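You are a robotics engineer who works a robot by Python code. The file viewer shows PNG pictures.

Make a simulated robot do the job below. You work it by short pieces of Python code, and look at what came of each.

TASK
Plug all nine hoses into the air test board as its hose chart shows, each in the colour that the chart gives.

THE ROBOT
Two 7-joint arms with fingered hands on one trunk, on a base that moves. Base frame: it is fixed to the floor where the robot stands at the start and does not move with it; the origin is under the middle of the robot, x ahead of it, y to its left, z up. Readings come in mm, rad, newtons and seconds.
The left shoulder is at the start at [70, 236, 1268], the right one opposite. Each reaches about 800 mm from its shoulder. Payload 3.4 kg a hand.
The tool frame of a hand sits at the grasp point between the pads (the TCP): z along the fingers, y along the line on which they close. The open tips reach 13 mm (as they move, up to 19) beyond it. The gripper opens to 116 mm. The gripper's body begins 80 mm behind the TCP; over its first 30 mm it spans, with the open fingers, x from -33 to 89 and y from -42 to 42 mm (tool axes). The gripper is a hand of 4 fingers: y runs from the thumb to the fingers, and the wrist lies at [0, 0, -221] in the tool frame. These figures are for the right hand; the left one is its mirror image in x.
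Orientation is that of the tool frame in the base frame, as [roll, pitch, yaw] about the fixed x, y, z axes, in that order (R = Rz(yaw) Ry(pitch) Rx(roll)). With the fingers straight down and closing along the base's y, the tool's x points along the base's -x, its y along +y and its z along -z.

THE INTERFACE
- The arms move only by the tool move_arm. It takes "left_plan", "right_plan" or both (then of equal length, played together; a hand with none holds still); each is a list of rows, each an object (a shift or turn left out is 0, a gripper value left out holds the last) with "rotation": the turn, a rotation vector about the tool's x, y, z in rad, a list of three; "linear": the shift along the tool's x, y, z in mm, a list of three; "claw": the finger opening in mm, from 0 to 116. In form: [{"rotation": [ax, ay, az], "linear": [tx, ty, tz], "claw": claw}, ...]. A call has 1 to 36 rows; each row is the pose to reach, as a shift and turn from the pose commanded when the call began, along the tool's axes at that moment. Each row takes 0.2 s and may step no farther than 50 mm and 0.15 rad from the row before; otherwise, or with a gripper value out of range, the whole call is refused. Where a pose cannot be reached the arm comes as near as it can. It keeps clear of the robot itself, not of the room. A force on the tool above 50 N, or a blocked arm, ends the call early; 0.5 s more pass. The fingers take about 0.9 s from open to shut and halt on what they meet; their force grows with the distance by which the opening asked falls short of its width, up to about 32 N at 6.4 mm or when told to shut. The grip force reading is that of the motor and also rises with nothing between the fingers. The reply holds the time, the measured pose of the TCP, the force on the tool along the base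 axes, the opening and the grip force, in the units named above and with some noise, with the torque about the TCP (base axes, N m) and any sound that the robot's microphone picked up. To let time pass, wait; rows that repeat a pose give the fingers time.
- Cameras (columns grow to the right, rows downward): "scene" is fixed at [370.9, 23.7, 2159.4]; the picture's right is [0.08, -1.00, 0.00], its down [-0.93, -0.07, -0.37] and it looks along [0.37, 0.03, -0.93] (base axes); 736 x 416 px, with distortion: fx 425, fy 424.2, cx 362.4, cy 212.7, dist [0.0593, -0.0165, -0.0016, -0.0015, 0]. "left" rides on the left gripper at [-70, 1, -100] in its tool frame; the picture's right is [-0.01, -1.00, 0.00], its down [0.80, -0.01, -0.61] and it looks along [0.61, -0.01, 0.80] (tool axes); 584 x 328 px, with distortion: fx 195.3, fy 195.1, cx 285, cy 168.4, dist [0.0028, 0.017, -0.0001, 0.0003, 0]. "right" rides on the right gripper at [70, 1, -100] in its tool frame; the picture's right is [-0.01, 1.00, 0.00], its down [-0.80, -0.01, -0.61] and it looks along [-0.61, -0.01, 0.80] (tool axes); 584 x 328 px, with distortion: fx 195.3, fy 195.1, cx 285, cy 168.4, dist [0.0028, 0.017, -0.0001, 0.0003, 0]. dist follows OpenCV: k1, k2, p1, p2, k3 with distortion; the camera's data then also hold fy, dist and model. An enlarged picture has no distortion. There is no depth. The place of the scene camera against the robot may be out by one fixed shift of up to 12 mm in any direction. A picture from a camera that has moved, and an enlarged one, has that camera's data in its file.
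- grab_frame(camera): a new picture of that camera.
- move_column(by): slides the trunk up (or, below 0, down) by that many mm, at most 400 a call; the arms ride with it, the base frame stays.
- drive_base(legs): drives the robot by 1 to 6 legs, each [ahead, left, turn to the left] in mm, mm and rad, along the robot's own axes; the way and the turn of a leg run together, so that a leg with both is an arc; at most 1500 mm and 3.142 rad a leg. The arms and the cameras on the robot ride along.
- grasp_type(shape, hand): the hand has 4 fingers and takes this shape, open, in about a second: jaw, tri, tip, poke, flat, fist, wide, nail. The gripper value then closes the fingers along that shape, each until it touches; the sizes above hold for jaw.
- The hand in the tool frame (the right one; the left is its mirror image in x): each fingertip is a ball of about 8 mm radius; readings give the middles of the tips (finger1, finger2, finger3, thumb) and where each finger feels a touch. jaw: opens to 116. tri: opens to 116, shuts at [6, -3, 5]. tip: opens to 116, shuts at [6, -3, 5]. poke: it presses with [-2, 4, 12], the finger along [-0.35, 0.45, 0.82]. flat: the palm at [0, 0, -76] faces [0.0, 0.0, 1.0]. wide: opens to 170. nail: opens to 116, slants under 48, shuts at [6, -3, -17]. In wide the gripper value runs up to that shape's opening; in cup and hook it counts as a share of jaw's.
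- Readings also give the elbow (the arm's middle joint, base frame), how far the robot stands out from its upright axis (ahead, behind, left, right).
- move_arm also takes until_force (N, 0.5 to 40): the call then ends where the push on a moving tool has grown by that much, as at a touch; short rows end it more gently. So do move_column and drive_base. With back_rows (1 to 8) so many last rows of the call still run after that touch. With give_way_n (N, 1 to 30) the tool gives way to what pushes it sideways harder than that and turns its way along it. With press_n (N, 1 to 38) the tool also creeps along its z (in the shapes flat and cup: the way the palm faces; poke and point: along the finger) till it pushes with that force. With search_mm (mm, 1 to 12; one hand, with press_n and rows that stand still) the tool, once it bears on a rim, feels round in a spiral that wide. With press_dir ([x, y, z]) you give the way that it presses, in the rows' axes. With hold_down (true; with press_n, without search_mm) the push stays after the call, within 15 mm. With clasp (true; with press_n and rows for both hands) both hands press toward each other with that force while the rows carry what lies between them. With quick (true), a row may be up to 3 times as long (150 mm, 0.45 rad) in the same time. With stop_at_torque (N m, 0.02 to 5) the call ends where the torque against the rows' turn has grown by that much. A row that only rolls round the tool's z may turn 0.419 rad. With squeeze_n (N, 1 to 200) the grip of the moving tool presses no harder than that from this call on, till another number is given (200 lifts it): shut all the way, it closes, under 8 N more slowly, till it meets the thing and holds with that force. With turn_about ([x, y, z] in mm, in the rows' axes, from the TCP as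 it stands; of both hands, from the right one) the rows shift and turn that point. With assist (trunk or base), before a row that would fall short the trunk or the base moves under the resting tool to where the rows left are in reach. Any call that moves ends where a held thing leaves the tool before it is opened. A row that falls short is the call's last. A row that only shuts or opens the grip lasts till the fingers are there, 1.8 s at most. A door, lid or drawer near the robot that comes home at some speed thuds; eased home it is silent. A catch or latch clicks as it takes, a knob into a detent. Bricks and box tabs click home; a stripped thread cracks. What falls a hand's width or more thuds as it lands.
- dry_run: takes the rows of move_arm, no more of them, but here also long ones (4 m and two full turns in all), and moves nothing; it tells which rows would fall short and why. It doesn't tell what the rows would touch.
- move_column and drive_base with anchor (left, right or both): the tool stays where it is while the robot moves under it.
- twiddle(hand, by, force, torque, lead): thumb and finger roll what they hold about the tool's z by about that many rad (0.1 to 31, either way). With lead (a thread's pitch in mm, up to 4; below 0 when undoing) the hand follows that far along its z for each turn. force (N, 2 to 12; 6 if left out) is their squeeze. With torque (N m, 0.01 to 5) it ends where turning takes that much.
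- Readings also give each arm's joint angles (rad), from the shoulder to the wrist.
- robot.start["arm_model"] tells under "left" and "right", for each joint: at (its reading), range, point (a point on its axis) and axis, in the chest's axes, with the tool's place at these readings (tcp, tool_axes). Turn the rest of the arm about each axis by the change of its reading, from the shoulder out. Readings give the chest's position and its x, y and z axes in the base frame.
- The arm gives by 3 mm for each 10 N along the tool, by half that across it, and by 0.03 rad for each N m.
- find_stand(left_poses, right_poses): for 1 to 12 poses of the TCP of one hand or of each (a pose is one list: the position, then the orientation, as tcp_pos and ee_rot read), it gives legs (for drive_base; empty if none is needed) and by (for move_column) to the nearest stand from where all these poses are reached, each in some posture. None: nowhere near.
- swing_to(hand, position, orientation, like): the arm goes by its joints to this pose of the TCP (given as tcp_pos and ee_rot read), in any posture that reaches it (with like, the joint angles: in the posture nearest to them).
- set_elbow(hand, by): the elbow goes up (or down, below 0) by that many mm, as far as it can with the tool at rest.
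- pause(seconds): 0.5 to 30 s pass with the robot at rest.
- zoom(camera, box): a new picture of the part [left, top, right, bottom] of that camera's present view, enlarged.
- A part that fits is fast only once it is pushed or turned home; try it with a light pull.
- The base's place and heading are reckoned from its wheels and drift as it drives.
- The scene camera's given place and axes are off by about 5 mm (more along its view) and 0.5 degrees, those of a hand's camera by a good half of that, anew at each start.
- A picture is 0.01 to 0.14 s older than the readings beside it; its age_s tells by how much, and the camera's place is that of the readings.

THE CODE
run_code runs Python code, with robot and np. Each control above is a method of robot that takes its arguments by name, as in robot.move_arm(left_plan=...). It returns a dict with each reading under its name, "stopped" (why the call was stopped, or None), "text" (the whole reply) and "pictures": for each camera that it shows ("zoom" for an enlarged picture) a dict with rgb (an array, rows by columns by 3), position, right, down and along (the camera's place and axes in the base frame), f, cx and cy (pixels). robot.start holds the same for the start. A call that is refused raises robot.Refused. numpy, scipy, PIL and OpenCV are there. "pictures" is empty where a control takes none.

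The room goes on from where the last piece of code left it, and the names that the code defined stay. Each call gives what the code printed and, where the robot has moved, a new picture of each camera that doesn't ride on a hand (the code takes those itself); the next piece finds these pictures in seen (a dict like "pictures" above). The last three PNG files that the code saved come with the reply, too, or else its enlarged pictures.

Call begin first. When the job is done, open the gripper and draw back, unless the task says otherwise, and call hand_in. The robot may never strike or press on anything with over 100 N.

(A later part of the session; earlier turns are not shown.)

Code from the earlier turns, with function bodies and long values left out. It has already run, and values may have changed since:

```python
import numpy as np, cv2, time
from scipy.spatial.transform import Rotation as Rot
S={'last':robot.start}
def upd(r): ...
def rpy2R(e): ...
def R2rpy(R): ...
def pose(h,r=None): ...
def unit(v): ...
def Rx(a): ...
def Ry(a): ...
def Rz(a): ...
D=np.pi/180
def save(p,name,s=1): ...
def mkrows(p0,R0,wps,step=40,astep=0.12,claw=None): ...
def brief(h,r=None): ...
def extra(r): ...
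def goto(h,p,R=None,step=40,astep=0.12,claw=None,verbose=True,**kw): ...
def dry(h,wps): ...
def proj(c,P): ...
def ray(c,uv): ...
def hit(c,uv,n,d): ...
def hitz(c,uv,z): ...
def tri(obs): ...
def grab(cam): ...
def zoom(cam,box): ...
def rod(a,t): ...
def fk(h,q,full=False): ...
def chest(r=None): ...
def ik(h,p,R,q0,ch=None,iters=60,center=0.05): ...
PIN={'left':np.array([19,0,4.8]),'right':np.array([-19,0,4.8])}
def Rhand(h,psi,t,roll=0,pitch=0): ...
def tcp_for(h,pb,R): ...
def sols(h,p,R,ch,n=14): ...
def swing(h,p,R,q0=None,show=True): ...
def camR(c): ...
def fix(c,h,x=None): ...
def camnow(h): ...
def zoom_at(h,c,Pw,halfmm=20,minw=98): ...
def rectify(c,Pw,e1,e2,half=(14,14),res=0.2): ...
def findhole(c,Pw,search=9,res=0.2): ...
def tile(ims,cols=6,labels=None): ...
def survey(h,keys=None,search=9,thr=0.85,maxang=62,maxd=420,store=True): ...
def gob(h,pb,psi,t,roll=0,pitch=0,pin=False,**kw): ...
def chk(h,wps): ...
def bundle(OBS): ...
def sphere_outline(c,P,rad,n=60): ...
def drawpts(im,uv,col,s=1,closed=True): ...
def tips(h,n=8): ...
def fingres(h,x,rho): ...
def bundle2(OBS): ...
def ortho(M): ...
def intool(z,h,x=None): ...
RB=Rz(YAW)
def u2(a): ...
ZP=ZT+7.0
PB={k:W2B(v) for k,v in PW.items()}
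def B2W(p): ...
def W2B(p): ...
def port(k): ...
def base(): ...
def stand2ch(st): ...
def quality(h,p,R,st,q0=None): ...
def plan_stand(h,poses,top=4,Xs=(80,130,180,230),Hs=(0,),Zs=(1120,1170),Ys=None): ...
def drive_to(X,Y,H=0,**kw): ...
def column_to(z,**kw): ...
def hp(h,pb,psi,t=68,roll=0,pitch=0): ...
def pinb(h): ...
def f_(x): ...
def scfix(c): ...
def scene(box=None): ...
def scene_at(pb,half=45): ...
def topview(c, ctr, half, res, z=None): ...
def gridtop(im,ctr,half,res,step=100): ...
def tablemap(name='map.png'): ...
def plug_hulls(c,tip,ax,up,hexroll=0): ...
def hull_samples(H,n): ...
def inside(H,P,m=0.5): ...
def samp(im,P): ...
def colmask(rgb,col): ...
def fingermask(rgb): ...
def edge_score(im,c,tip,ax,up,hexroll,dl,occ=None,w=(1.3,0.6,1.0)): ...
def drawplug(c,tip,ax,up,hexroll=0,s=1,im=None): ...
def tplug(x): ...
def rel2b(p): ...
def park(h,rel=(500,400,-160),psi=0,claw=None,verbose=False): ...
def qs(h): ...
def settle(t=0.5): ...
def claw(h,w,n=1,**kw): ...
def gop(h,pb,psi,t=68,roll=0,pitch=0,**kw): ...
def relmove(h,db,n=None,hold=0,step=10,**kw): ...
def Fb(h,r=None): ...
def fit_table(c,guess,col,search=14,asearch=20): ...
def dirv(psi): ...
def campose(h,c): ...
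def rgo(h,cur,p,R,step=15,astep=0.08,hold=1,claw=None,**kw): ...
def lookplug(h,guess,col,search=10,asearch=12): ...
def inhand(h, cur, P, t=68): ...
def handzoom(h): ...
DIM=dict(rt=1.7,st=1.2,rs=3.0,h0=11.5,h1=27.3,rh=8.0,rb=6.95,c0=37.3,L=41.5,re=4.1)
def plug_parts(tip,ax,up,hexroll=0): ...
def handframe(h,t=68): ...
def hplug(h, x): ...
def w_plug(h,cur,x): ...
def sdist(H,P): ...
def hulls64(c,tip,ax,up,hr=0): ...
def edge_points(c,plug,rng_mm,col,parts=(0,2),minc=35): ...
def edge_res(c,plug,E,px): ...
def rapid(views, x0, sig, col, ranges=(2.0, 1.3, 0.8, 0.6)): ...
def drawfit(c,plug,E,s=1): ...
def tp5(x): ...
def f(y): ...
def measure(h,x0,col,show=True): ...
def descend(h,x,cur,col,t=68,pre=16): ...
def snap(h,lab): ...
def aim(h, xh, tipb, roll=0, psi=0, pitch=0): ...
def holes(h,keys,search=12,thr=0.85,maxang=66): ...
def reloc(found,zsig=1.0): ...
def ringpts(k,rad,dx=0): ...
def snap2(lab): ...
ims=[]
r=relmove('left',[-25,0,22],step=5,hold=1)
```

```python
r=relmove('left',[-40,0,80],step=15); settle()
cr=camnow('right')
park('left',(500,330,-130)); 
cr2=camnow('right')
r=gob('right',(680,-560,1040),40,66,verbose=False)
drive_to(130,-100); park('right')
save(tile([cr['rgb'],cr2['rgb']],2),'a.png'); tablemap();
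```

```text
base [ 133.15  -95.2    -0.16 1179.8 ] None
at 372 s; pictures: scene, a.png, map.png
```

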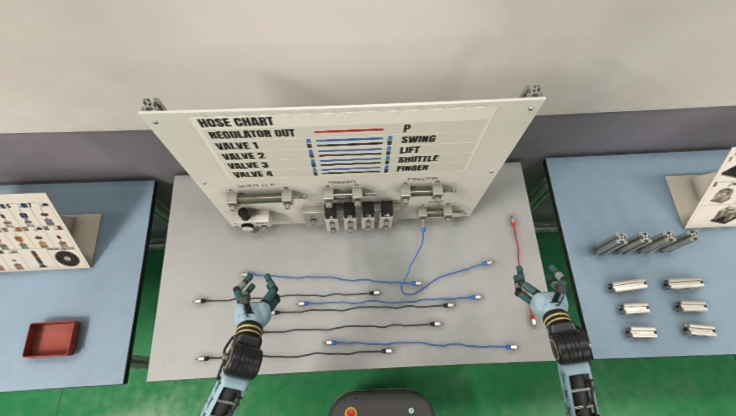

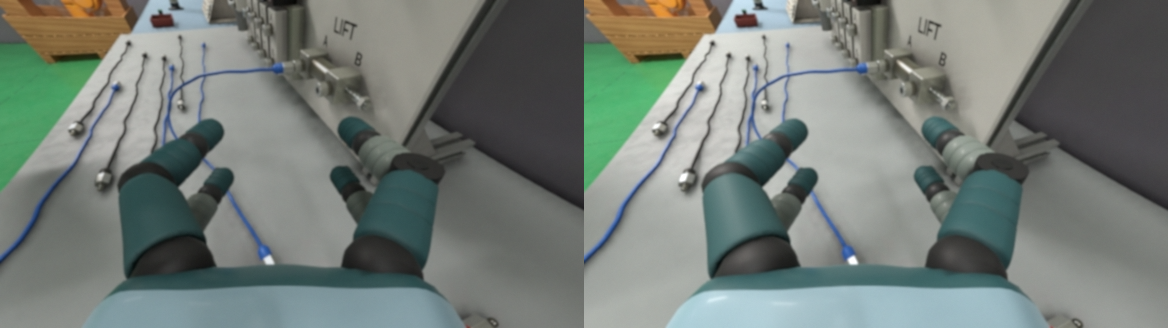

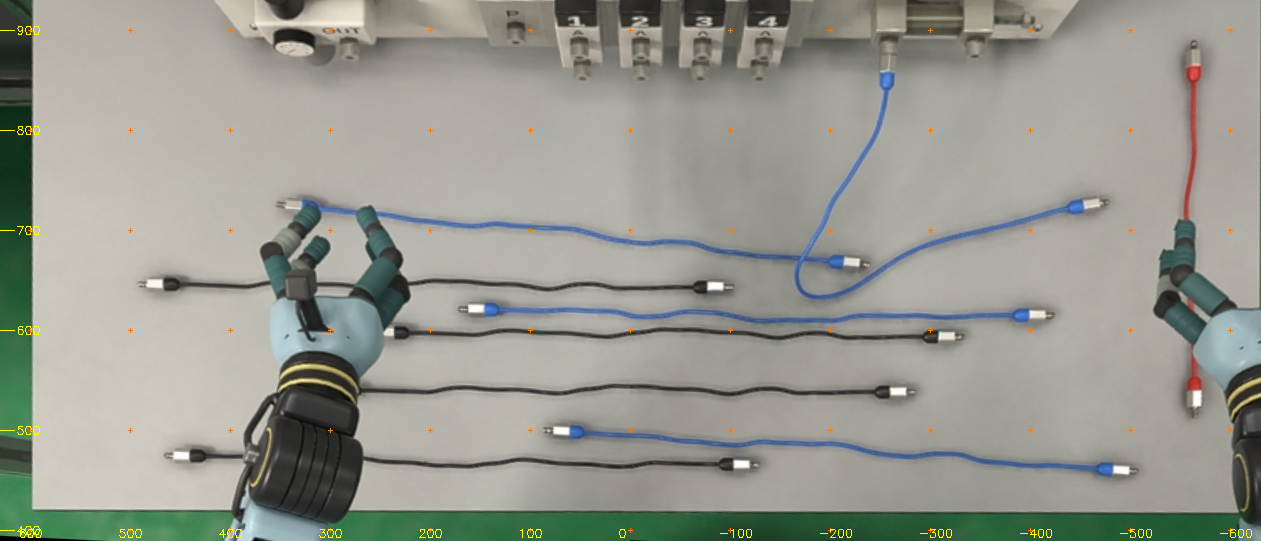

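```python
lib11=r'''
SP=22.0; TP=71
def heard(r): return [l for l in r['text'].split('\n') if l.startswith('heard')]
def scene_plug(g,col,search=14,asearch=20):
    z=scene_at((g[0],g[1],ZP)); x,s,im=fit_table(z,g,col,search,asearch); print('scene plug',x,round(s,2)); return x,im
def hover(h,pl,col,t=None,z0=900):
    t=t or TP
    wp=hp(h,np.r_[pl[:2],z0]-22*dirv(pl[2]),pl[2],t)
    ok,txt=chk(h,[wp,hp(h,np.r_[pl[:2],ZP],pl[2],t)])
    if not ok: print(txt); raise Exception('not reachable')
    r=goto(h,*wp,claw=32,step=30,astep=0.1,verbose=False,squeeze_n=200)
    r=gop(h,np.r_[pl[:2],ZP+42]-22*dirv(pl[2]),pl[2],t,verbose=False,step=12,until_force=5); 
    if r['stopped']: print('hover stopped',r['stopped'],pinb(h))
    settle(); qs(h)
    x,sc,im,cur=lookplug(h,pl,col,12,12); print('look',x,round(sc,2))
    return x,im,cur
def hview(h): return handzoom(h)['rgb'][:,140:444]
def pick(h,x,cur,col,t=None,roll=4,press=5):
    t=t or TP; roll=roll if h=='left' else -roll; ims=[]
    r=rgo(h,cur,*hp(h,np.r_[x[:2],ZP+15],x[2],t),step=6,until_force=5); settle()
    if r['stopped']: print('stopped early',r['stopped'],pinb(h))
    x,sc,im,cur=lookplug(h,x,col,5,8); print('look2',x,round(sc,2)); ims.append(im[:,140:444])
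    r=rgo(h,cur,*hp(h,np.r_[x[:2],ZP+7],x[2],t,roll),step=4); 
    r=relmove(h,[0,0,-11],step=0.6,until_force=press); print('down',pinb(h),r.get(h+'_touch'),'no touch!' if not r['stopped'] else '')
    r=claw(h,20); r=relmove(h,[0,0,-1.0],hold=2); print('F',Fb(h),r.get(h+'_mean force'))
    r=claw(h,14); r=claw(h,11); r=claw(h,7); print('7:',r.get(h+'_touch'),Fb(h))
    r=claw(h,0,n=2,squeeze_n=12); print('sq:',r[h+'_fingertips'][1:3],r.get(h+'_touch'),Fb(h)); ims.append(hview(h))
    return x,ims
def liftcheck(h,col,ims=None,x0=(0,0,-1,0,-3),dz=18):
    r=relmove(h,[0,0,dz],step=3,hold=1); t=r.get(h+'_touch'); print('lift:',r[h+'_fingertips'][1:3],t,r['stopped'])
    xh,im,info=measure(h,np.array(x0,float),col)
    ok=bool(t and t[1] and t[2]) and xh[2]>-4.5
    if ok:
        r=claw(h,0,n=2,squeeze_n=22); settle(1); xh,im,info=measure(h,xh,col); print(S['last'].get(h+'_touch'),S['last'][h+'_fingertips'][1:3])
    if ims is not None: ims.append(im[:,140:444])
    return ok,xh
'''
open('lib11.py','w').write(lib11); exec(lib11)
pl,im0=scene_plug((643,-83,-90),'black')
for o in plan_stand('left',[hp('left',(pl[0],pl[1],788),pl[2],TP),hp('left',PB['1B']-[10,0,0],0,TP),hp('left',PB['1B']-[95,0,-10],0,66)],top=3): print(o)
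print(base())
```

```text
scene plug [641.91 -82.2  -94.  ] 0.65
(np.float64(0.4726256003285125), np.float64(0.48433737043893355), (180, np.float64(-95.20468666019131), 0, 1170), [array([ 0.47,  0.43, -0.7 ,  1.25,  1.9 , -1.16, -0.03]), array([ 0.25,  0.18, -0.47,  1.64, -0.45, -0.72,  2.34]), array([ 0.04,  0.28, -0.5 ,  2.01, -0.4 , -0.95,  2.29])])
(np.float64(0.44233880008247795), np.float64(0.45785174185794686), (180, np.float64(-80.0), 0, 1170), [array([ 0.48,  0.4 , -0.72,  1.24,  1.88, -1.14, -0.02]), array([ 0.26,  0.16, -0.5 ,  1.62, -0.49, -0.74,  2.36]), array([ 0.06,  0.25, -0.54,  1.99, -0.44, -0.97,  2.31])])
(np.float64(0.4392079311696876), np.float64(0.4761949893942187), (130, np.float64(-240.0), 0, 1120), [array([ 0.65,  0.6 , -0.63,  1.  ,  2.06, -1.48, -0.14]), array([ 0.39,  0.49, -0.32,  1.57,  0.1 , -0.63,  2.07]), array([ 0.14,  0.6 , -0.22,  1.96,  0.15, -0.86,  2.1 ])])
[ 133.15  -95.2    -0.16 1180.2 ]
at 372 s; pictures: 584_zoom.png
```

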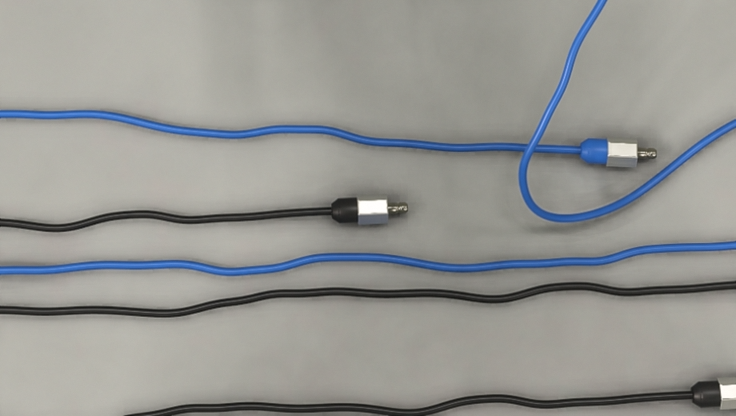

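```python
def pick(h,x,cur,col,t=None,roll=4,press=5,w=22):
    t=t or TP; roll=roll if h=='left' else -roll; ims=[]
    r=rgo(h,cur,*hp(h,np.r_[x[:2],ZP+15],x[2],t),step=6,until_force=5,claw=w+4); settle()
    if r['stopped']: print('stopped early',r['stopped'],pinb(h))
    x,sc,im,cur=lookplug(h,x,col,5,8); print('look2',x,round(sc,2)); ims.append(im[:,140:444])
    r=rgo(h,cur,*hp(h,np.r_[x[:2],ZP+8],x[2],t,roll),step=3,claw=w); 
    r=relmove(h,[0,0,-12],step=0.6,until_force=press); print('down',pinb(h),r.get(h+'_touch'),'no touch!' if not r['stopped'] else '')
    r=relmove(h,[0,0,-1.0],hold=2); print('F',Fb(h),r.get(h+'_mean force'),r.get(h+'_touch')); ims.append(hview(h))
    r=claw(h,14); r=claw(h,11); r=claw(h,7); print('7:',r.get(h+'_touch'),Fb(h))
    r=claw(h,0,n=2,squeeze_n=12); print('sq:',r[h+'_fingertips'][1:3],r.get(h+'_touch'),Fb(h)); ims.append(hview(h))
    return x,ims
drive_to(185,-110); column_to(1165)
x,im,cur=hover('left',pl,'black')
x,ims=pick('left',x,cur,'black')
save(tile([im[:,140:444]]+ims,4),'a.png')
```

```text
base [ 183.53 -107.37   -0.22 1180.3 ] None 
   q [0.38, 0.517, -0.527, 1.459, 1.841, -1.265, 0.113] elbow [367.37 245.39 944.98] pin [644.72 -59.08 828.86]
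look [645.08 -74.79 -89.58] 0.44
look2 [645.19 -75.04 -89.23] 0.38
down [645.21 -74.89 789.58] None 
F [0.09 1.5  2.1 ] [-0.02, 1.0, 2.87] None
7: [None, [19.5, 4.8, 3.2], [20.8, -5.5, 4.0], None] [-0.02 -0.2   9.7 ]
sq: [[19.2, 10.1, 4.9], [19.0, -10.8, 4.0]] [None, [20.3, 7.4, 4.9], [20.8, -7.3, 4.6], None] [0.45 0.35 3.7 ]
at 395 s; pictures: scene, a.png
```

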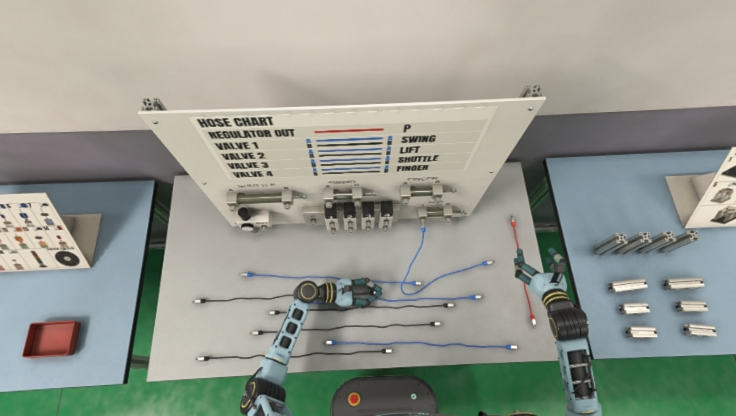

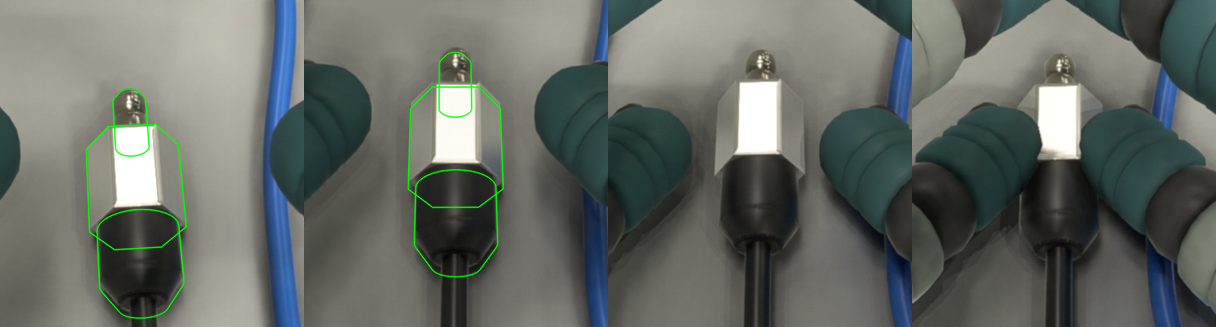

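```python
r=claw('left',24,squeeze_n=200); r=relmove('left',[0,0,12],step=4); settle()
x,sc,im,cur=lookplug('left',x,'black',5,8); print(x)
x,ims=pick('left',x,cur,'black',t=67,roll=-4)
save(tile([im[:,140:444]]+ims,4),'a.png')
```

```text
[644.77 -70.37 -86.07]
look2 [644.85 -72.11 -89.09] 0.34
down [645.97 -71.43 786.45] [None, [23.2, 20.5, 13.8], None, None] 
F [-0.38  0.96  4.2 ] [0.24, 0.38, 4.42] [None, [23.3, 19.4, 14.8], None, None]
7: [None, [20.2, 8.2, 5.1], [20.6, -7.3, 5.8], None] [ 1.08 -0.24  5.3 ]
sq: [[18.8, 11.5, 4.4], [18.4, -13.2, 3.3]] [None, [21.1, 7.6, 5.3], [20.7, -8.2, 4.7], None] [ 0.58 -0.17  3.8 ]
at 414 s; pictures: scene, a.png
```

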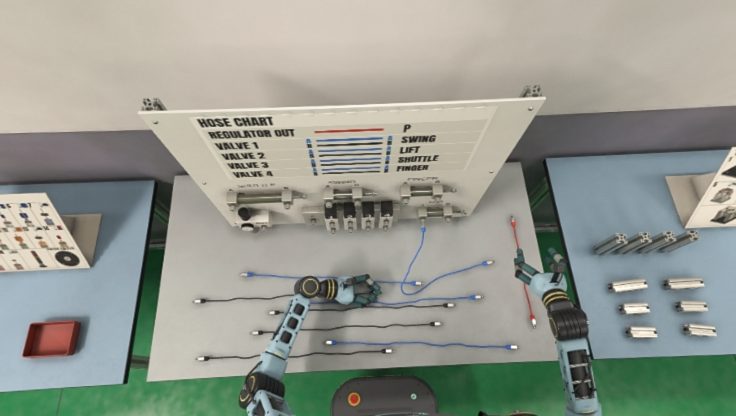

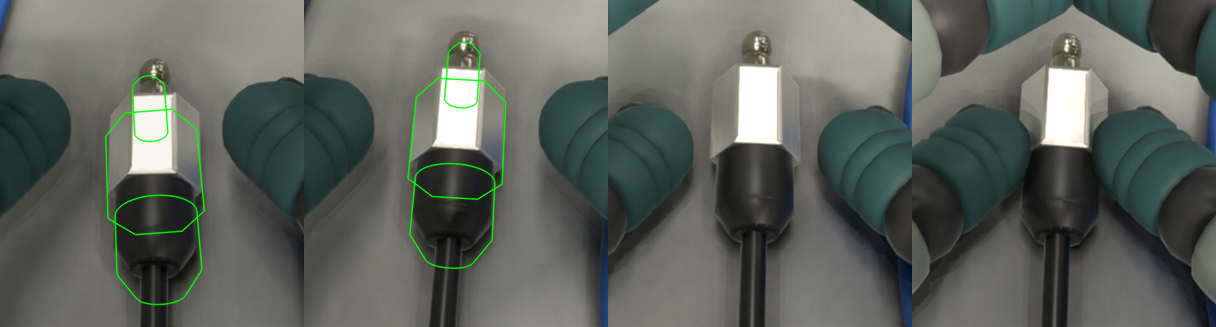

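```python
lib12=r'''
def axial_fix(c,x,col):
    tip,ax,up=tplug(x); e=np.cross(up,ax); ss=np.arange(19,35,0.1)
    rgb=np.asarray(c['rgb']).astype(np.float32)
    v=np.mean([samp(rgb,proj(c,tip-np.outer(ss,ax)+up*7.0+e*y)) for y in (-1.5,0,1.5)],0)
    f={'black':-v.mean(1),'blue':v[:,2]-v[:,0],'red':v[:,0]-v[:,1]}[col]
    k=np.r_[np.ones(6),-np.ones(6)]/6; g=np.convolve(f,k,'same'); g[:8]=0; g[-8:]=0
    i=int(np.argmax(g)); d=ss[i]-0.05-DIM['h1']
    return d,g[i]
def lookplug(h,guess,col,search=10,asearch=12):
    c=camnow(h); z=zoom_at(h,c,B2W([guess[0],guess[1],ZP]),halfmm=28)
    x,sc_,im=fit_table(z,guess,col,search,asearch)
    d,g=axial_fix(z,x,col)
    if g>25: x[:2]-=d*dirv(x[2])[:2]
    if abs(d)>1 or g<=25: print('   axial fix %.1f (%.0f)'%(d,g))
    # refine the side place and angle with the axial place held
    rgb=np.asarray(z['rgb']).astype(np.float32); px=z['f']/((B2W([x[0],x[1],ZP])-z['position'])@z['along'])
    b=cv2.GaussianBlur(rgb,(0,0),max(0.15*px,0.6)); occ=cv2.blur(fingermask(rgb).astype(np.float32),(5,5)); n=dirv(x[2]+90)[:2]
    cs=[(edge_score(b,z,*tplug(np.r_[x[:2]+n*dy,x[2]+da]),0,max(1,0.25*px),occ),dy,da) for dy in np.arange(-1,1.01,0.25) for da in np.arange(-5,5.1,1)]
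    sc_,dy,da=max(cs); x=np.r_[x[:2]+n*dy,x[2]+da]
    return x,sc_,drawplug(z,*tplug(x)),campose(h,z)
def tinfo(h,lab):
    r=S['last']; t=r.get(h+'_touch') or [None]*4
    print(lab,'tips',r[h+'_fingertips'][1:3],'touch',t[1:3],'Fz %.1f'%Fb(h)[2],'gf',r[h+'_gripper_force'],'gap',r[h+'_finger_gap'])
def down(h,x,cur,col,t=None,roll=6,press=5,w=22,ds=0):
    t=t or TP; ims=[]
    r=rgo(h,cur,*hp(h,np.r_[x[:2],ZP+15],x[2],t),step=6,until_force=5,claw=w+4); settle()
    if r['stopped']: print('stopped early',r['stopped'],pinb(h))
    x,sc,im,cur=lookplug(h,x,col,5,8); print('look2',x,round(sc,2)); ims.append(im[:,140:444])
    r=rgo(h,cur,*hp(h,np.r_[x[:2],ZP+8]-ds*dirv(x[2]),x[2],t,roll),step=3,claw=w)
    r=relmove(h,[0,0,-12],step=0.6,until_force=press)
    if not r['stopped']: print('no touch!')
    r=relmove(h,[0,0,-1.0],hold=2); tinfo(h,'down z=%.1f'%pinb(h)[2])
    return x,ims
'''
open('lib12.py','w').write(lib12); exec(lib12)
r=claw('left',24,squeeze_n=200); r=relmove('left',[0,0,12],step=4); settle()
x,sc,im,cur=lookplug('left',x,'black',5,8); print(x)
x,ims=down('left',x,cur,'black',t=68,roll=-6)
r=claw('left',0,n=2,squeeze_n=3); tinfo('left','sq3'); ims.append(hview('left'))
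r=relmove('left',[0,0,6],step=1.5,hold=1); tinfo('left','up'); ims.append(hview('left'))
for sq in (6,10,16):
    r=claw('left',0,n=2,squeeze_n=sq); tinfo('left',sq); ims.append(hview('left'))
save(tile(ims,3),'a.png')
```

```text
axial fix -7.2 (150)
[644.75 -75.43 -90.75]
   axial fix -1.3 (150)
look2 [644.09 -73.02 -90.91] 0.33
down z=788.2 tips [[19.6, 18.1, 3.9], [19.6, -18.9, 4.6]] touch [[23.0, 19.7, 12.9], None] Fz 4.4 gf 0.0 gap 22.1
sq3 tips [[19.3, 15.1, 3.6], [19.0, -12.8, 3.4]] touch [[22.2, 12.7, 10.1], [21.0, -6.9, 4.8]] Fz 3.3 gf 3.0 gap 1.8
up tips [[18.7, 10.6, 3.3], [19.0, -10.6, 3.6]] touch [[21.7, 6.1, 5.5], [21.1, -3.5, 5.5]] Fz -0.8 gf 3.4 gap 0.6
6 tips [[18.8, 9.6, 3.1], [19.0, -9.4, 3.1]] touch [[21.4, 5.2, 5.8], [20.7, -4.6, 3.7]] Fz 1.2 gf 6.1 gap 0.2
10 tips [[19.0, 8.8, 3.0], [19.2, -9.5, 3.1]] touch [[21.2, 4.5, 3.9], [20.8, -4.5, 3.6]] Fz 1.8 gf 10.1 gap 0.7
16 tips [[19.1, 6.4, 1.9], [18.3, -5.8, 1.2]] touch [[21.3, 1.1, 2.3], [22.6, -2.6, 4.8]] Fz 11.9 gf 15.9 gap 0.6
at 432 s; pictures: scene, a.png
```

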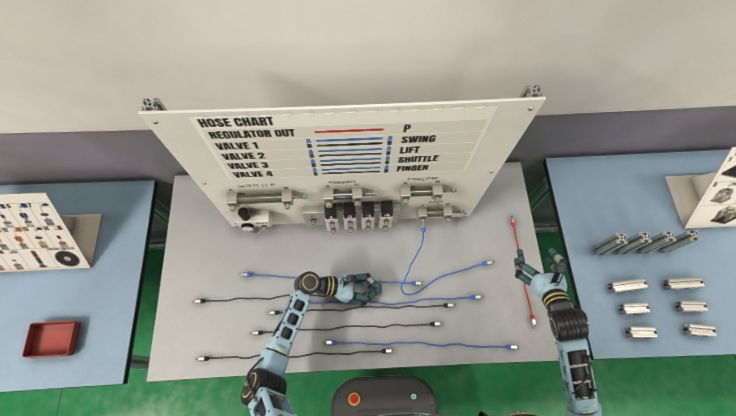

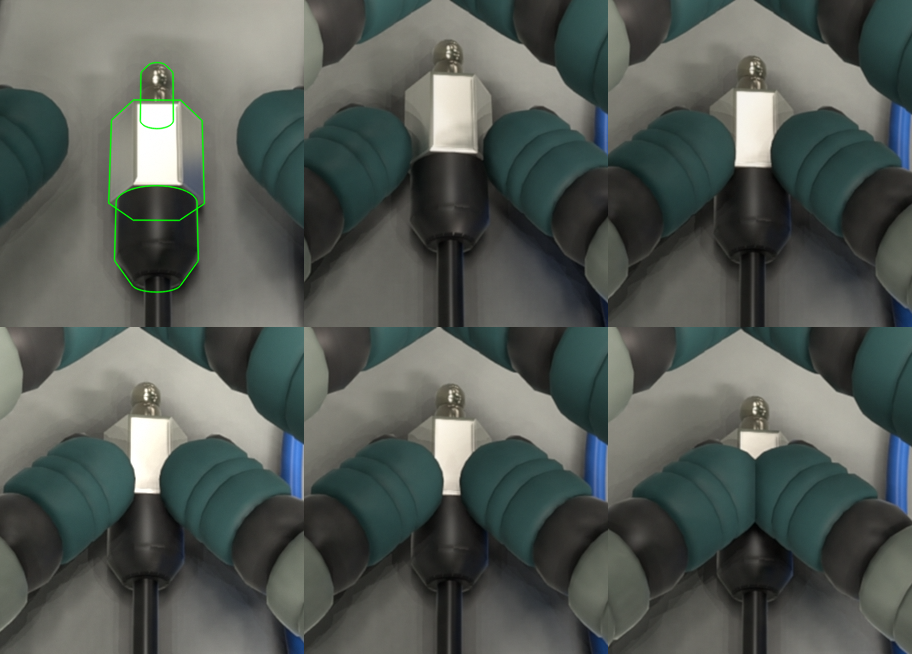

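```python
r=claw('left',24,squeeze_n=200); r=relmove('left',[0,0,8],step=4); settle()
x,sc,im,cur=lookplug('left',x,'black',5,8); print(x)
x,ims=down('left',x,cur,'black',t=68,roll=0,ds=8,press=6)
ims.append(hview('left'))
r=claw('left',0,n=2,squeeze_n=4); tinfo('left','sq4'); ims.append(hview('left'))
r=relmove('left',[0,0,6],step=1.5,hold=1); tinfo('left','up'); ims.append(hview('left'))
xh,im,info=measure('left',[8,0,-1,0,0],'black')
if xh[2]>-3:
  for sq in (10,16):
    r=claw('left',0,n=2,squeeze_n=sq); tinfo('left',sq); ims.append(hview('left'))
save(tile(ims,3),'a.png')
```

```text
[645.84 -72.43 -89.39]
   axial fix -1.3 (130)
look2 [644.92 -74.89 -89.06] 0.32
down z=786.5 tips [[19.2, 18.0, 3.6], [19.3, -19.3, 3.8]] touch [[23.1, 19.9, 13.3], [23.7, -21.4, 11.5]] Fz 4.9 gf 0.0 gap 22.3
sq4 tips [[18.8, 13.8, 5.0], [18.7, -13.0, 4.0]] touch [[20.3, 10.7, 10.5], [20.9, -9.3, 7.4]] Fz 4.6 gf 4.1 gap 4.3
up tips [[18.8, 13.8, 5.0], [18.8, -14.2, 5.1]] touch [[19.1, 8.1, 4.5], [19.9, -8.8, 4.5]] Fz -0.3 gf 3.9 gap 4.0
in hand [ 5.63  0.72 -1.62  2.57 17.17] [(20, 17)] 0.149 [1.47 0.06 3.44 0.22 8.39]
10 tips [[19.2, 13.4, 5.4], [19.2, -13.0, 5.0]] touch [[20.2, 8.1, 4.7], [20.1, -7.8, 5.2]] Fz 0.0 gf 9.9 gap 2.9
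16 tips [[19.0, 8.8, 3.0], [19.8, -10.2, 2.6]] touch [[20.8, 4.5, 4.2], [20.8, -5.3, 4.2]] Fz 3.9 gf 15.8 gap 2.5
at 448 s; pictures: scene, a.png
```

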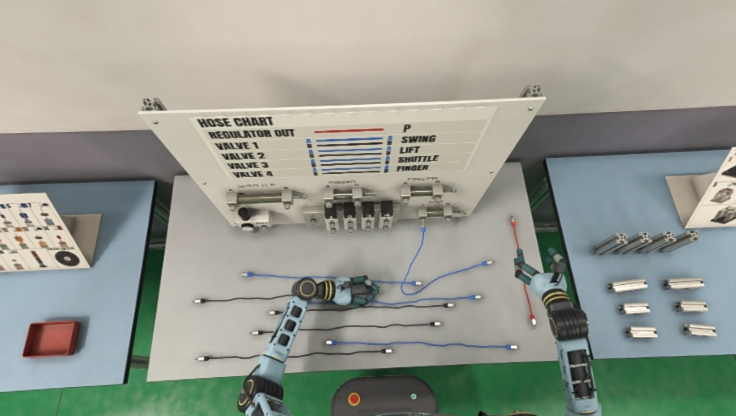

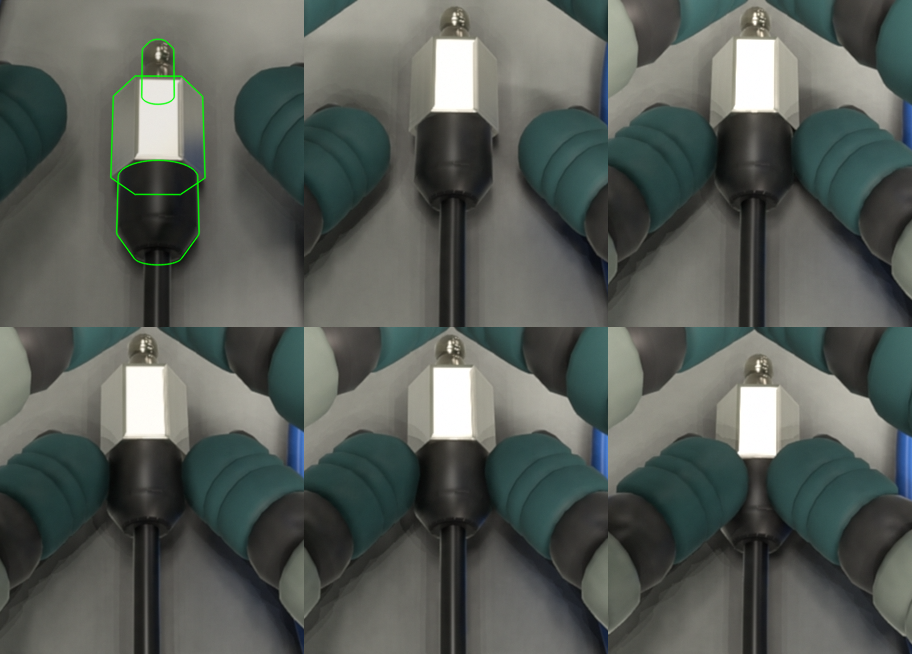

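```python
r=claw('left',24,squeeze_n=200); r=relmove('left',[0,0,8],step=4); settle()
x,sc,im,cur=lookplug('left',x,'black',5,8); print(x)
x,ims=down('left',x,cur,'black',t=70,roll=-4,ds=2,press=5,w=18)
ims.append(hview('left'))
r=relmove('left',[0,0,-1.5],hold=2); tinfo('left','press z=%.1f'%pinb('left')[2]); 
r=relmove('left',[0,0,-1.5],hold=2); tinfo('left','press z=%.1f'%pinb('left')[2]); ims.append(hview('left'))
r=claw('left',0,n=2,squeeze_n=3); tinfo('left','sq3'); ims.append(hview('left'))
r=claw('left',0,n=2,squeeze_n=8); tinfo('left','sq8'); ims.append(hview('left'))
save(tile(ims,3),'a.png')
```

```text
axial fix -7.2 (62)
[644.87 -73.2  -89.16]
   axial fix -1.3 (138)
look2 [644.98 -73.22 -89.1 ] 0.34
down z=786.0 tips [[19.1, 17.8, 4.0], [19.5, -16.6, 4.5]] touch [[23.7, 18.5, 13.1], None] Fz 1.6 gf 0.0 gap 17.3
press z=785.9 tips [[18.3, 16.9, 4.8], [19.5, -16.6, 4.5]] touch [[23.2, 18.0, 13.9], None] Fz 7.4 gf 0.0 gap 17.3
press z=785.8 tips [[18.3, 16.9, 4.8], [19.5, -16.6, 4.5]] touch [[23.1, 18.8, 13.3], None] Fz 11.6 gf 0.1 gap 17.3
sq3 tips [[19.2, 16.1, 4.7], [19.1, -11.9, 5.5]] touch [[22.8, 14.7, 11.2], [20.5, -6.1, 6.2]] Fz 11.1 gf 3.2 gap 2.4
sq8 tips [[19.1, 15.2, 5.1], [19.0, -10.9, 5.2]] touch [[21.4, 14.3, 10.6], [19.4, -5.6, 6.0]] Fz 10.4 gf 8.0 gap 1.9
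at 462 s; pictures: scene, a.png
```

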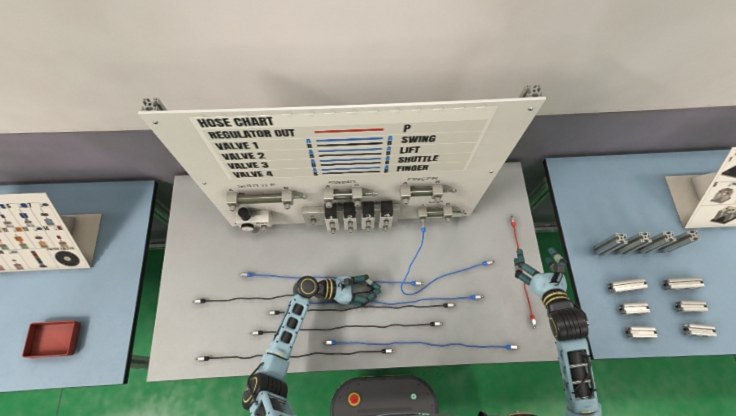

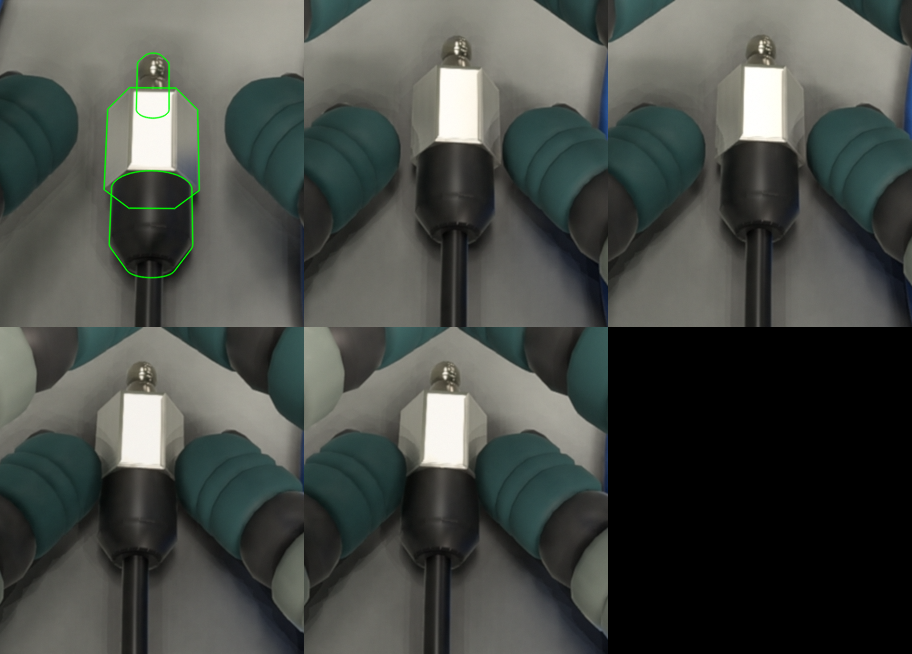

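```python
ims=[]
for dz in (2,1.5,1.5,1.5,2,3):
    r=relmove('left',[0,0,dz],step=0.5,hold=2); tinfo('left','z=%.1f'%pinb('left')[2]); ims.append(hview('left'))
save(tile(ims,3),'a.png')
```

```text
z=787.4 tips [[19.1, 15.2, 5.1], [19.0, -10.9, 5.2]] touch [[21.1, 13.3, 8.6], [20.3, -6.8, 6.0]] Fz 7.5 gf 7.7 gap 1.8
z=787.7 tips [[19.1, 15.2, 5.1], [19.0, -10.9, 5.2]] touch [[19.7, 10.9, 5.7], [21.1, -5.9, 6.2]] Fz 3.2 gf 8.0 gap 1.8
z=787.8 tips [[19.1, 15.2, 5.1], [19.0, -10.9, 5.2]] touch [[20.8, 10.4, 4.5], [20.1, -5.3, 6.4]] Fz 1.0 gf 8.0 gap 1.8
z=789.1 tips [[19.1, 15.2, 5.1], [19.0, -10.9, 5.2]] touch [[20.2, 8.6, 4.8], [19.7, -5.6, 5.6]] Fz -0.3 gf 8.1 gap 1.8
z=790.8 tips [[19.1, 15.2, 5.1], [19.0, -10.9, 5.2]] touch [[19.9, 8.9, 4.6], [20.2, -6.7, 6.6]] Fz -0.1 gf 8.0 gap 1.8
z=793.7 tips [[19.1, 15.2, 5.1], [19.0, -10.9, 5.2]] touch [[19.9, 9.3, 4.9], [20.0, -5.5, 6.6]] Fz -0.8 gf 7.2 gap 1.8
at 470 s; pictures: scene, a.png
```

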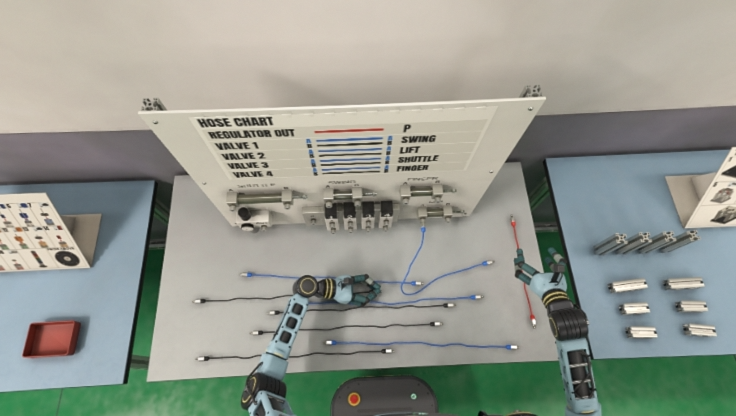

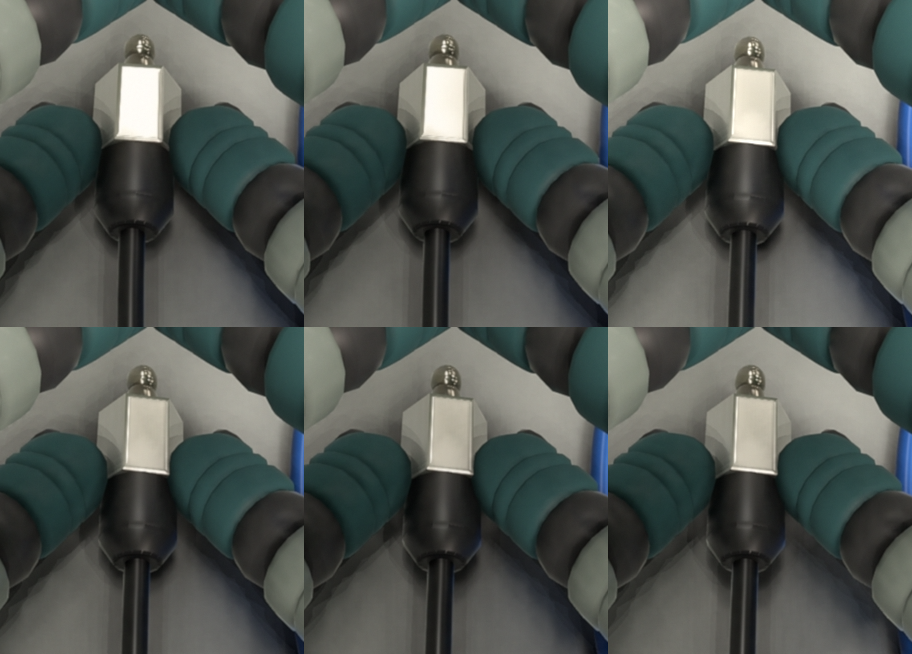

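```python
ims=[]
for sq in (11,14,18,24,32):
    r=claw('left',0,n=2,squeeze_n=sq); settle(1); tinfo('left',sq); ims.append(hview('left'))
xh,im,info=measure('left',[2,1,-1,0,0],'black'); ims.append(im[:,140:444])
save(tile(ims,3),'a.png')
```

```text
11 tips [[19.1, 14.2, 5.6], [19.0, -10.9, 5.2]] touch [[19.9, 9.1, 4.3], [19.7, -6.9, 5.6]] Fz 0.4 gf 10.7 gap 1.9
14 tips [[18.8, 7.0, 2.6], [18.9, -4.3, 1.8]] touch [None, None] Fz 8.7 gf 14.4 gap 1.1
18 tips [[18.8, 6.9, 2.1], [18.9, -4.3, 1.8]] touch [None, None] Fz 7.4 gf 18.5 gap 1.1
24 tips [[18.8, 6.9, 2.1], [18.9, -4.3, 1.8]] touch [None, None] Fz 8.3 gf 24.1 gap 1.4
32 tips [[19.0, 5.9, 2.0], [19.5, -3.9, 2.0]] touch [None, None] Fz 7.8 gf 31.9 gap 1.4
in hand [ 2.  1. -1.  0.  0.] [(0, 0)] 9 [ 4.  2.  4.  5. 10.]
at 479 s; pictures: scene, a.png
```

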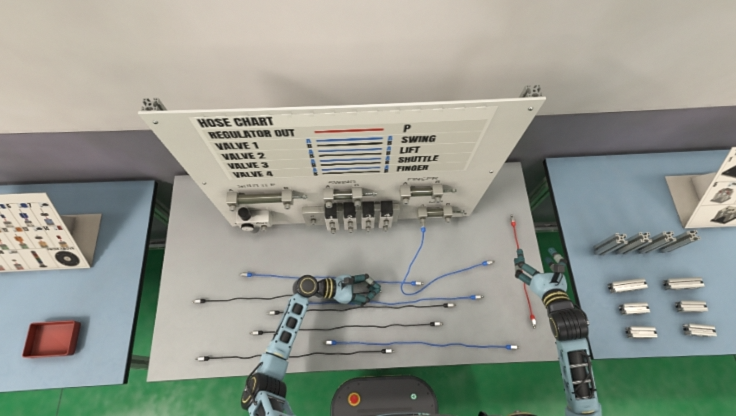

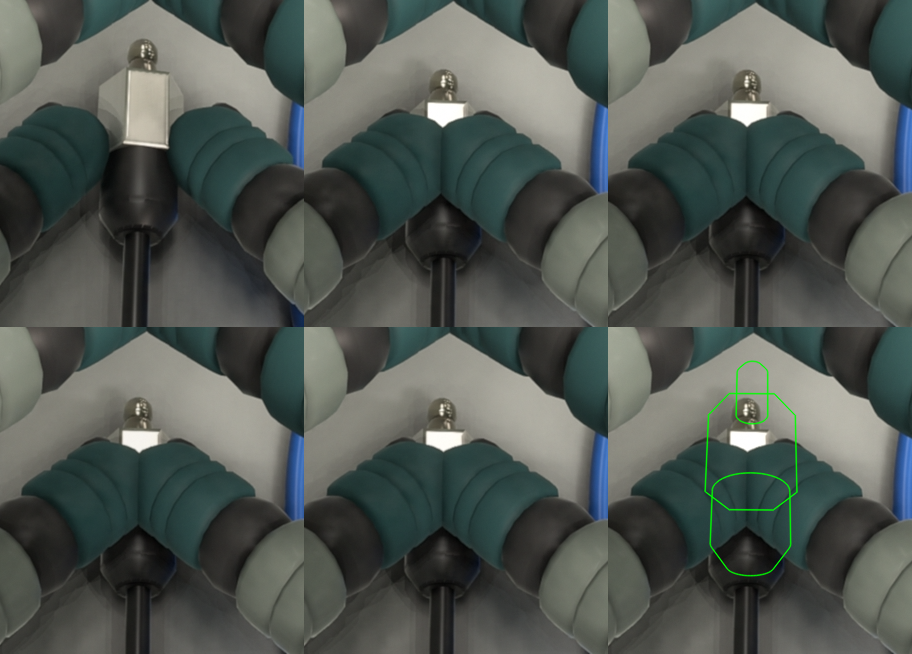

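```python
def relrot(h,droll=0,dpitch=0,db=(0,0,0),psi=0,n=3,hold=1,**kw):
    p,R=pose(h); a=RB@dirv(psi); side=RB@dirv(psi+90)
    dR=Rot.from_rotvec(a*droll*D-side*dpitch*D).as_matrix(); R1=dR@R; p1=p+R@PIN[h]+RB@np.array(db,float)-R1@PIN[h]
    rows=mkrows(p,R,[(p1,R1)],step=max(np.linalg.norm(p1-p)/n,0.01)+1e-6,astep=max(np.hypot(droll,dpitch)*D/n,1e-3)+1e-6); rows+=[rows[-1]]*hold
    return upd(robot.move_arm(**{h+'_plan':rows},**kw))
r=claw('left',24,squeeze_n=200); r=relmove('left',[0,0,8],step=4); settle()
x,sc,im,cur=lookplug('left',x,'black',5,8); print(x)
x,ims=down('left',x,cur,'black',t=70,roll=-4,ds=1,press=5,w=18); ims=[]
r=claw('left',0,n=2,squeeze_n=8); tinfo('left','sq8'); ims.append(hview('left'))
r=relmove('left',[0,0,5],step=0.5,hold=2); tinfo('left','up z=%.1f'%pinb('left')[2]); ims.append(hview('left'))
r=relrot('left',8,psi=x[2]); tinfo('left','rolled'); ims.append(hview('left'))
for k in range(3):
    r=relmove('left',[0,0,-1.7],step=0.5,hold=2); tinfo('left','down z=%.1f'%pinb('left')[2]); ims.append(hview('left'))
save(tile(ims,3),'a.png')
```

```text
[646.93 -71.96 -87.66]
   axial fix -1.0 (145)
look2 [647.24 -74.03 -88.27] 0.41
down z=787.3 tips [[19.6, 17.6, 5.3], [18.4, -15.2, 3.9]] touch [[22.5, 18.0, 12.4], None] Fz 5.6 gf 0.1 gap 17.5
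sq8 tips [[19.0, 14.2, 5.1], [18.8, -13.9, 5.0]] touch [[19.6, 10.0, 6.8], [21.2, -8.4, 5.4]] Fz 3.6 gf 7.9 gap 3.1
up z=790.2 tips [[19.1, 12.0, 4.0], [19.4, -11.6, 3.9]] touch [[19.9, 7.7, 4.3], [20.3, -7.5, 5.1]] Fz 0.0 gf 8.1 gap 3.8
rolled tips [[19.1, 12.0, 4.0], [19.4, -11.6, 3.9]] touch [[20.1, 7.8, 4.5], [19.6, -6.8, 4.4]] Fz 0.8 gf 8.5 gap 3.8
down z=789.8 tips [[19.1, 12.0, 4.0], [19.4, -11.6, 3.9]] touch [[19.3, 6.8, 4.8], [20.2, -6.8, 5.6]] Fz 1.6 gf 7.8 gap 3.8
down z=789.3 tips [[19.1, 12.0, 4.0], [19.4, -11.6, 3.9]] touch [[18.7, 7.2, 5.0], [19.7, -7.2, 6.0]] Fz 5.4 gf 8.0 gap 3.8
down z=787.4 tips [[18.4, 11.5, 3.8], [19.4, -11.6, 3.9]] touch [[17.7, 6.5, 4.4], [20.0, -7.3, 4.5]] Fz 6.9 gf 7.8 gap 3.8
at 499 s; pictures: scene, a.png
```

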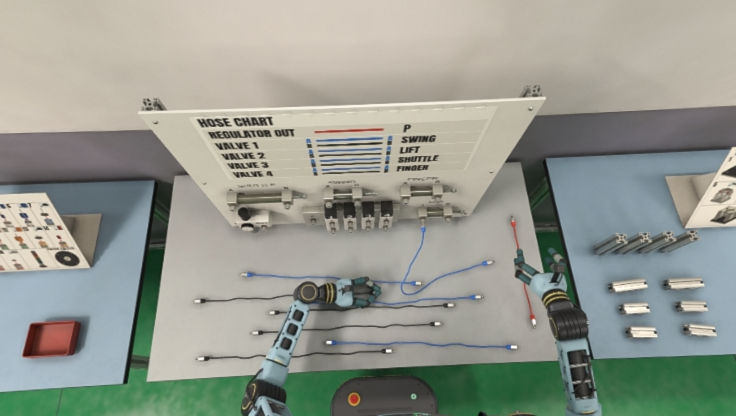

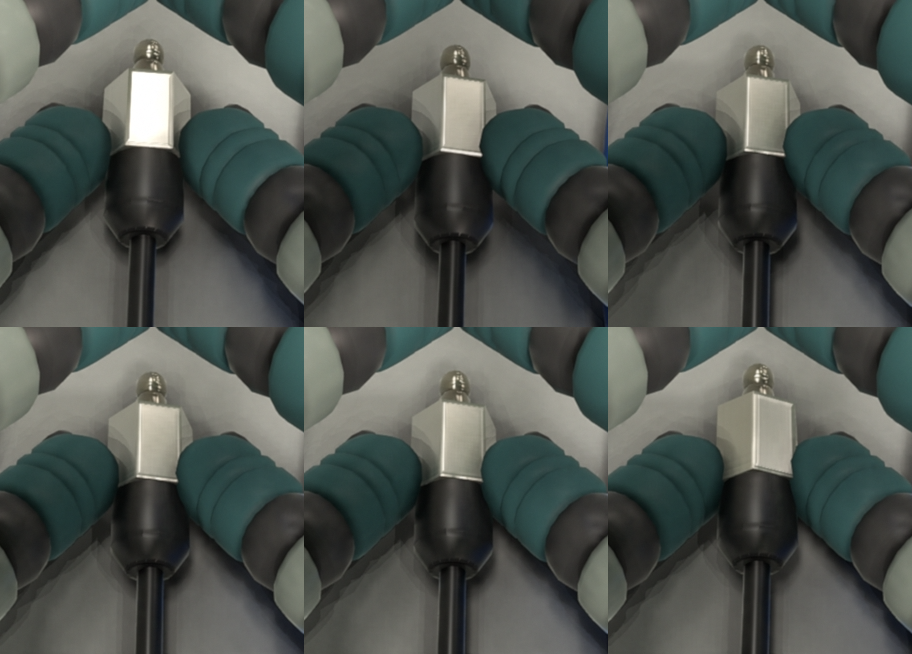

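```python
ims=[]
for k in range(2):
    r=relmove('left',[0,0,-1.2],step=0.4,hold=2); tinfo('left','down z=%.1f'%pinb('left')[2]); ims.append(hview('left'))
r=claw('left',0,n=2,squeeze_n=14); tinfo('left',14); ims.append(hview('left'))
r=relmove('left',[0,0,10],step=1,hold=2); tinfo('left','up z=%.1f'%pinb('left')[2]); ims.append(hview('left'))
for sq in (22,32):
    r=claw('left',0,n=2,squeeze_n=sq); settle(1); tinfo('left',sq); ims.append(hview('left'))
xh,im,info=measure('left',[1,0,-1,0,-2],'black')
save(tile(ims+[im[:,140:444]],4),'a.png')
```

```text
down z=787.3 tips [[18.4, 11.5, 3.8], [18.7, -12.8, 3.6]] touch [[18.4, 7.8, 3.6], [19.6, -8.2, 5.7]] Fz 7.7 gf 8.3 gap 3.8
down z=787.3 tips [[18.4, 11.5, 3.8], [18.7, -12.8, 3.6]] touch [[18.5, 7.8, 3.8], [20.0, -9.9, 8.0]] Fz 10.8 gf 7.8 gap 3.9
14 tips [[18.4, 11.5, 3.8], [19.4, -12.2, 3.4]] touch [[17.9, 6.5, 3.9], [19.4, -8.8, 7.1]] Fz 10.0 gf 13.6 gap 3.9
up z=793.2 tips [[18.4, 11.5, 3.8], [19.4, -12.2, 3.4]] touch [[18.2, 6.6, 4.3], [18.7, -7.4, 4.5]] Fz -0.2 gf 13.5 gap 3.8
22 tips [[19.5, 11.1, 3.7], [19.4, -12.2, 3.4]] touch [[18.9, 6.9, 4.7], [18.9, -6.6, 4.2]] Fz 0.2 gf 22.2 gap 3.6
32 tips [[19.5, 11.1, 3.7], [18.3, -10.7, 4.2]] touch [[18.1, 7.3, 3.8], [19.0, -6.2, 3.6]] Fz -0.3 gf 32.2 gap 4.5
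in hand [  8.66   0.7  -11.96  -2.17   2.23] [(24, 0)] 0.06 [1.85 0.74 3.87 2.26 8.93]
at 508 s; pictures: scene, a.png
```

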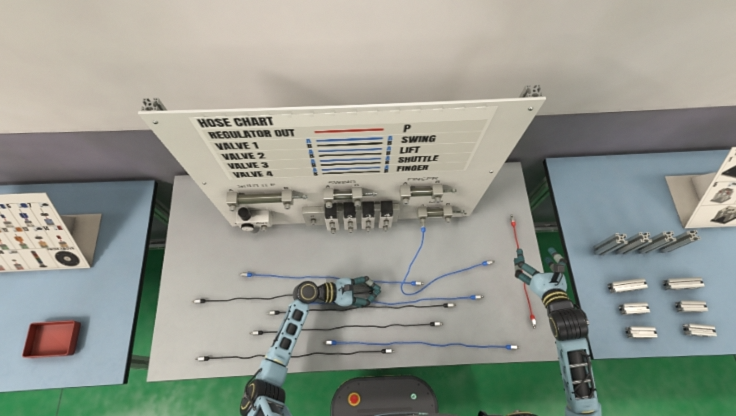

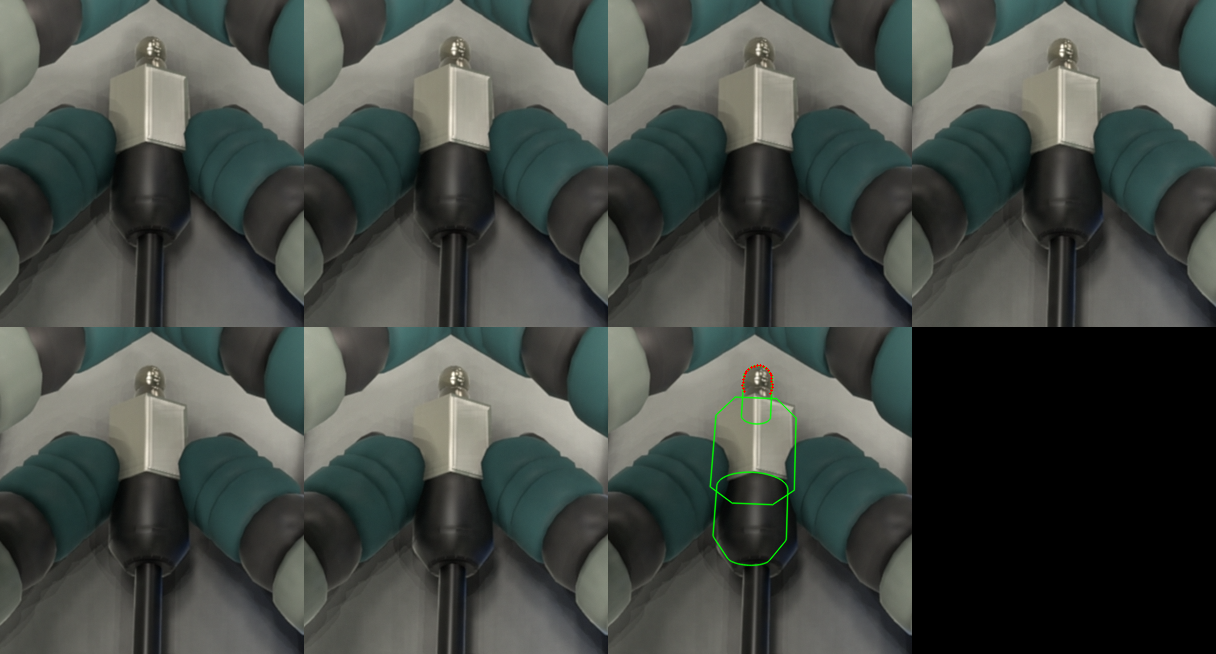

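```python
def colmask(rgb,col):
    a=np.asarray(rgb).astype(np.float32); R_,G_,B_=a[...,0],a[...,1],a[...,2]
    if col=='blue': return (B_-R_>45)&(B_-G_>22)
    if col=='red': return (R_-G_>50)&(R_-B_>50)
    return (a.max(2)<88)&(G_-R_<12)
r=relmove('left',[0,0,90],step=8,hold=1); tinfo('left','up')
xh,im,info=measure('left',[2,1,-1,-1,-1],'black')
print(chk('left',[aim('left',xh,PB['1B']+[-85,0,30])]))
r=goto('left',*aim('left',xh,PB['1B']+[-85,0,30]),step=15,astep=0.06,until_force=None); qs('left')
r=goto('left',*aim('left',xh,PB['1B']+[-70,0,3]),step=10,verbose=False); settle()
fd,ims,labs=holes('left',['1B','2B','3B','P','1A','2A'],search=14); reloc(fd)
xh,im2,info=measure('left',xh,'black')
save(tile(ims,6,labs),'a.png'); save(tile([im,im2,camnow('left')['rgb']],2),'b.png')
```

```text
up tips [[19.5, 11.1, 3.7], [18.3, -10.7, 4.2]] touch [[18.0, 7.0, 3.5], [19.2, -7.2, 4.2]] Fz 0.1 gf 32.7 gap 4.5
in hand [ 1.95 -0.07 -2.07  0.08 -0.34] [(23, 35)] 0.021 [0.22 0.02 0.47 0.09 0.53]
(True, 'every row is in reach')
left t 516.5 pos [709.1 126.9 911.4] rpy [ 179.9   68.5 -173.3] F [1.0, 0.2, -0.5] gap 4.5 gf 32.1 stop None
   err [-1.43 -0.28  1.04] ang 0.3 left_touch: [-, [19.0, 7.2, 3.7], [19.3, -7.3, 4.8], -] | left joints allow a turn about the tool's z of: [6.283, 0.0]
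   q [-0.215, -0.157, -0.206, 2.176, -0.314, -0.794, 1.672] elbow [225.98  77.58 896.18] pin [717.06  44.22 890.64]
reloc ['1B', '2B', '3B', 'P', '1A', '2A'] [-0.45  5.79 -0.63] rms 0.14 org [-0.53 -0.82  0.69]
in hand [ 2.22 -0.03 -2.42  0.34  2.11] [(24, 35)] 0.022 [0.23 0.02 0.48 0.08 0.6 ]
at 518 s; pictures: scene, a.png, b.png
```

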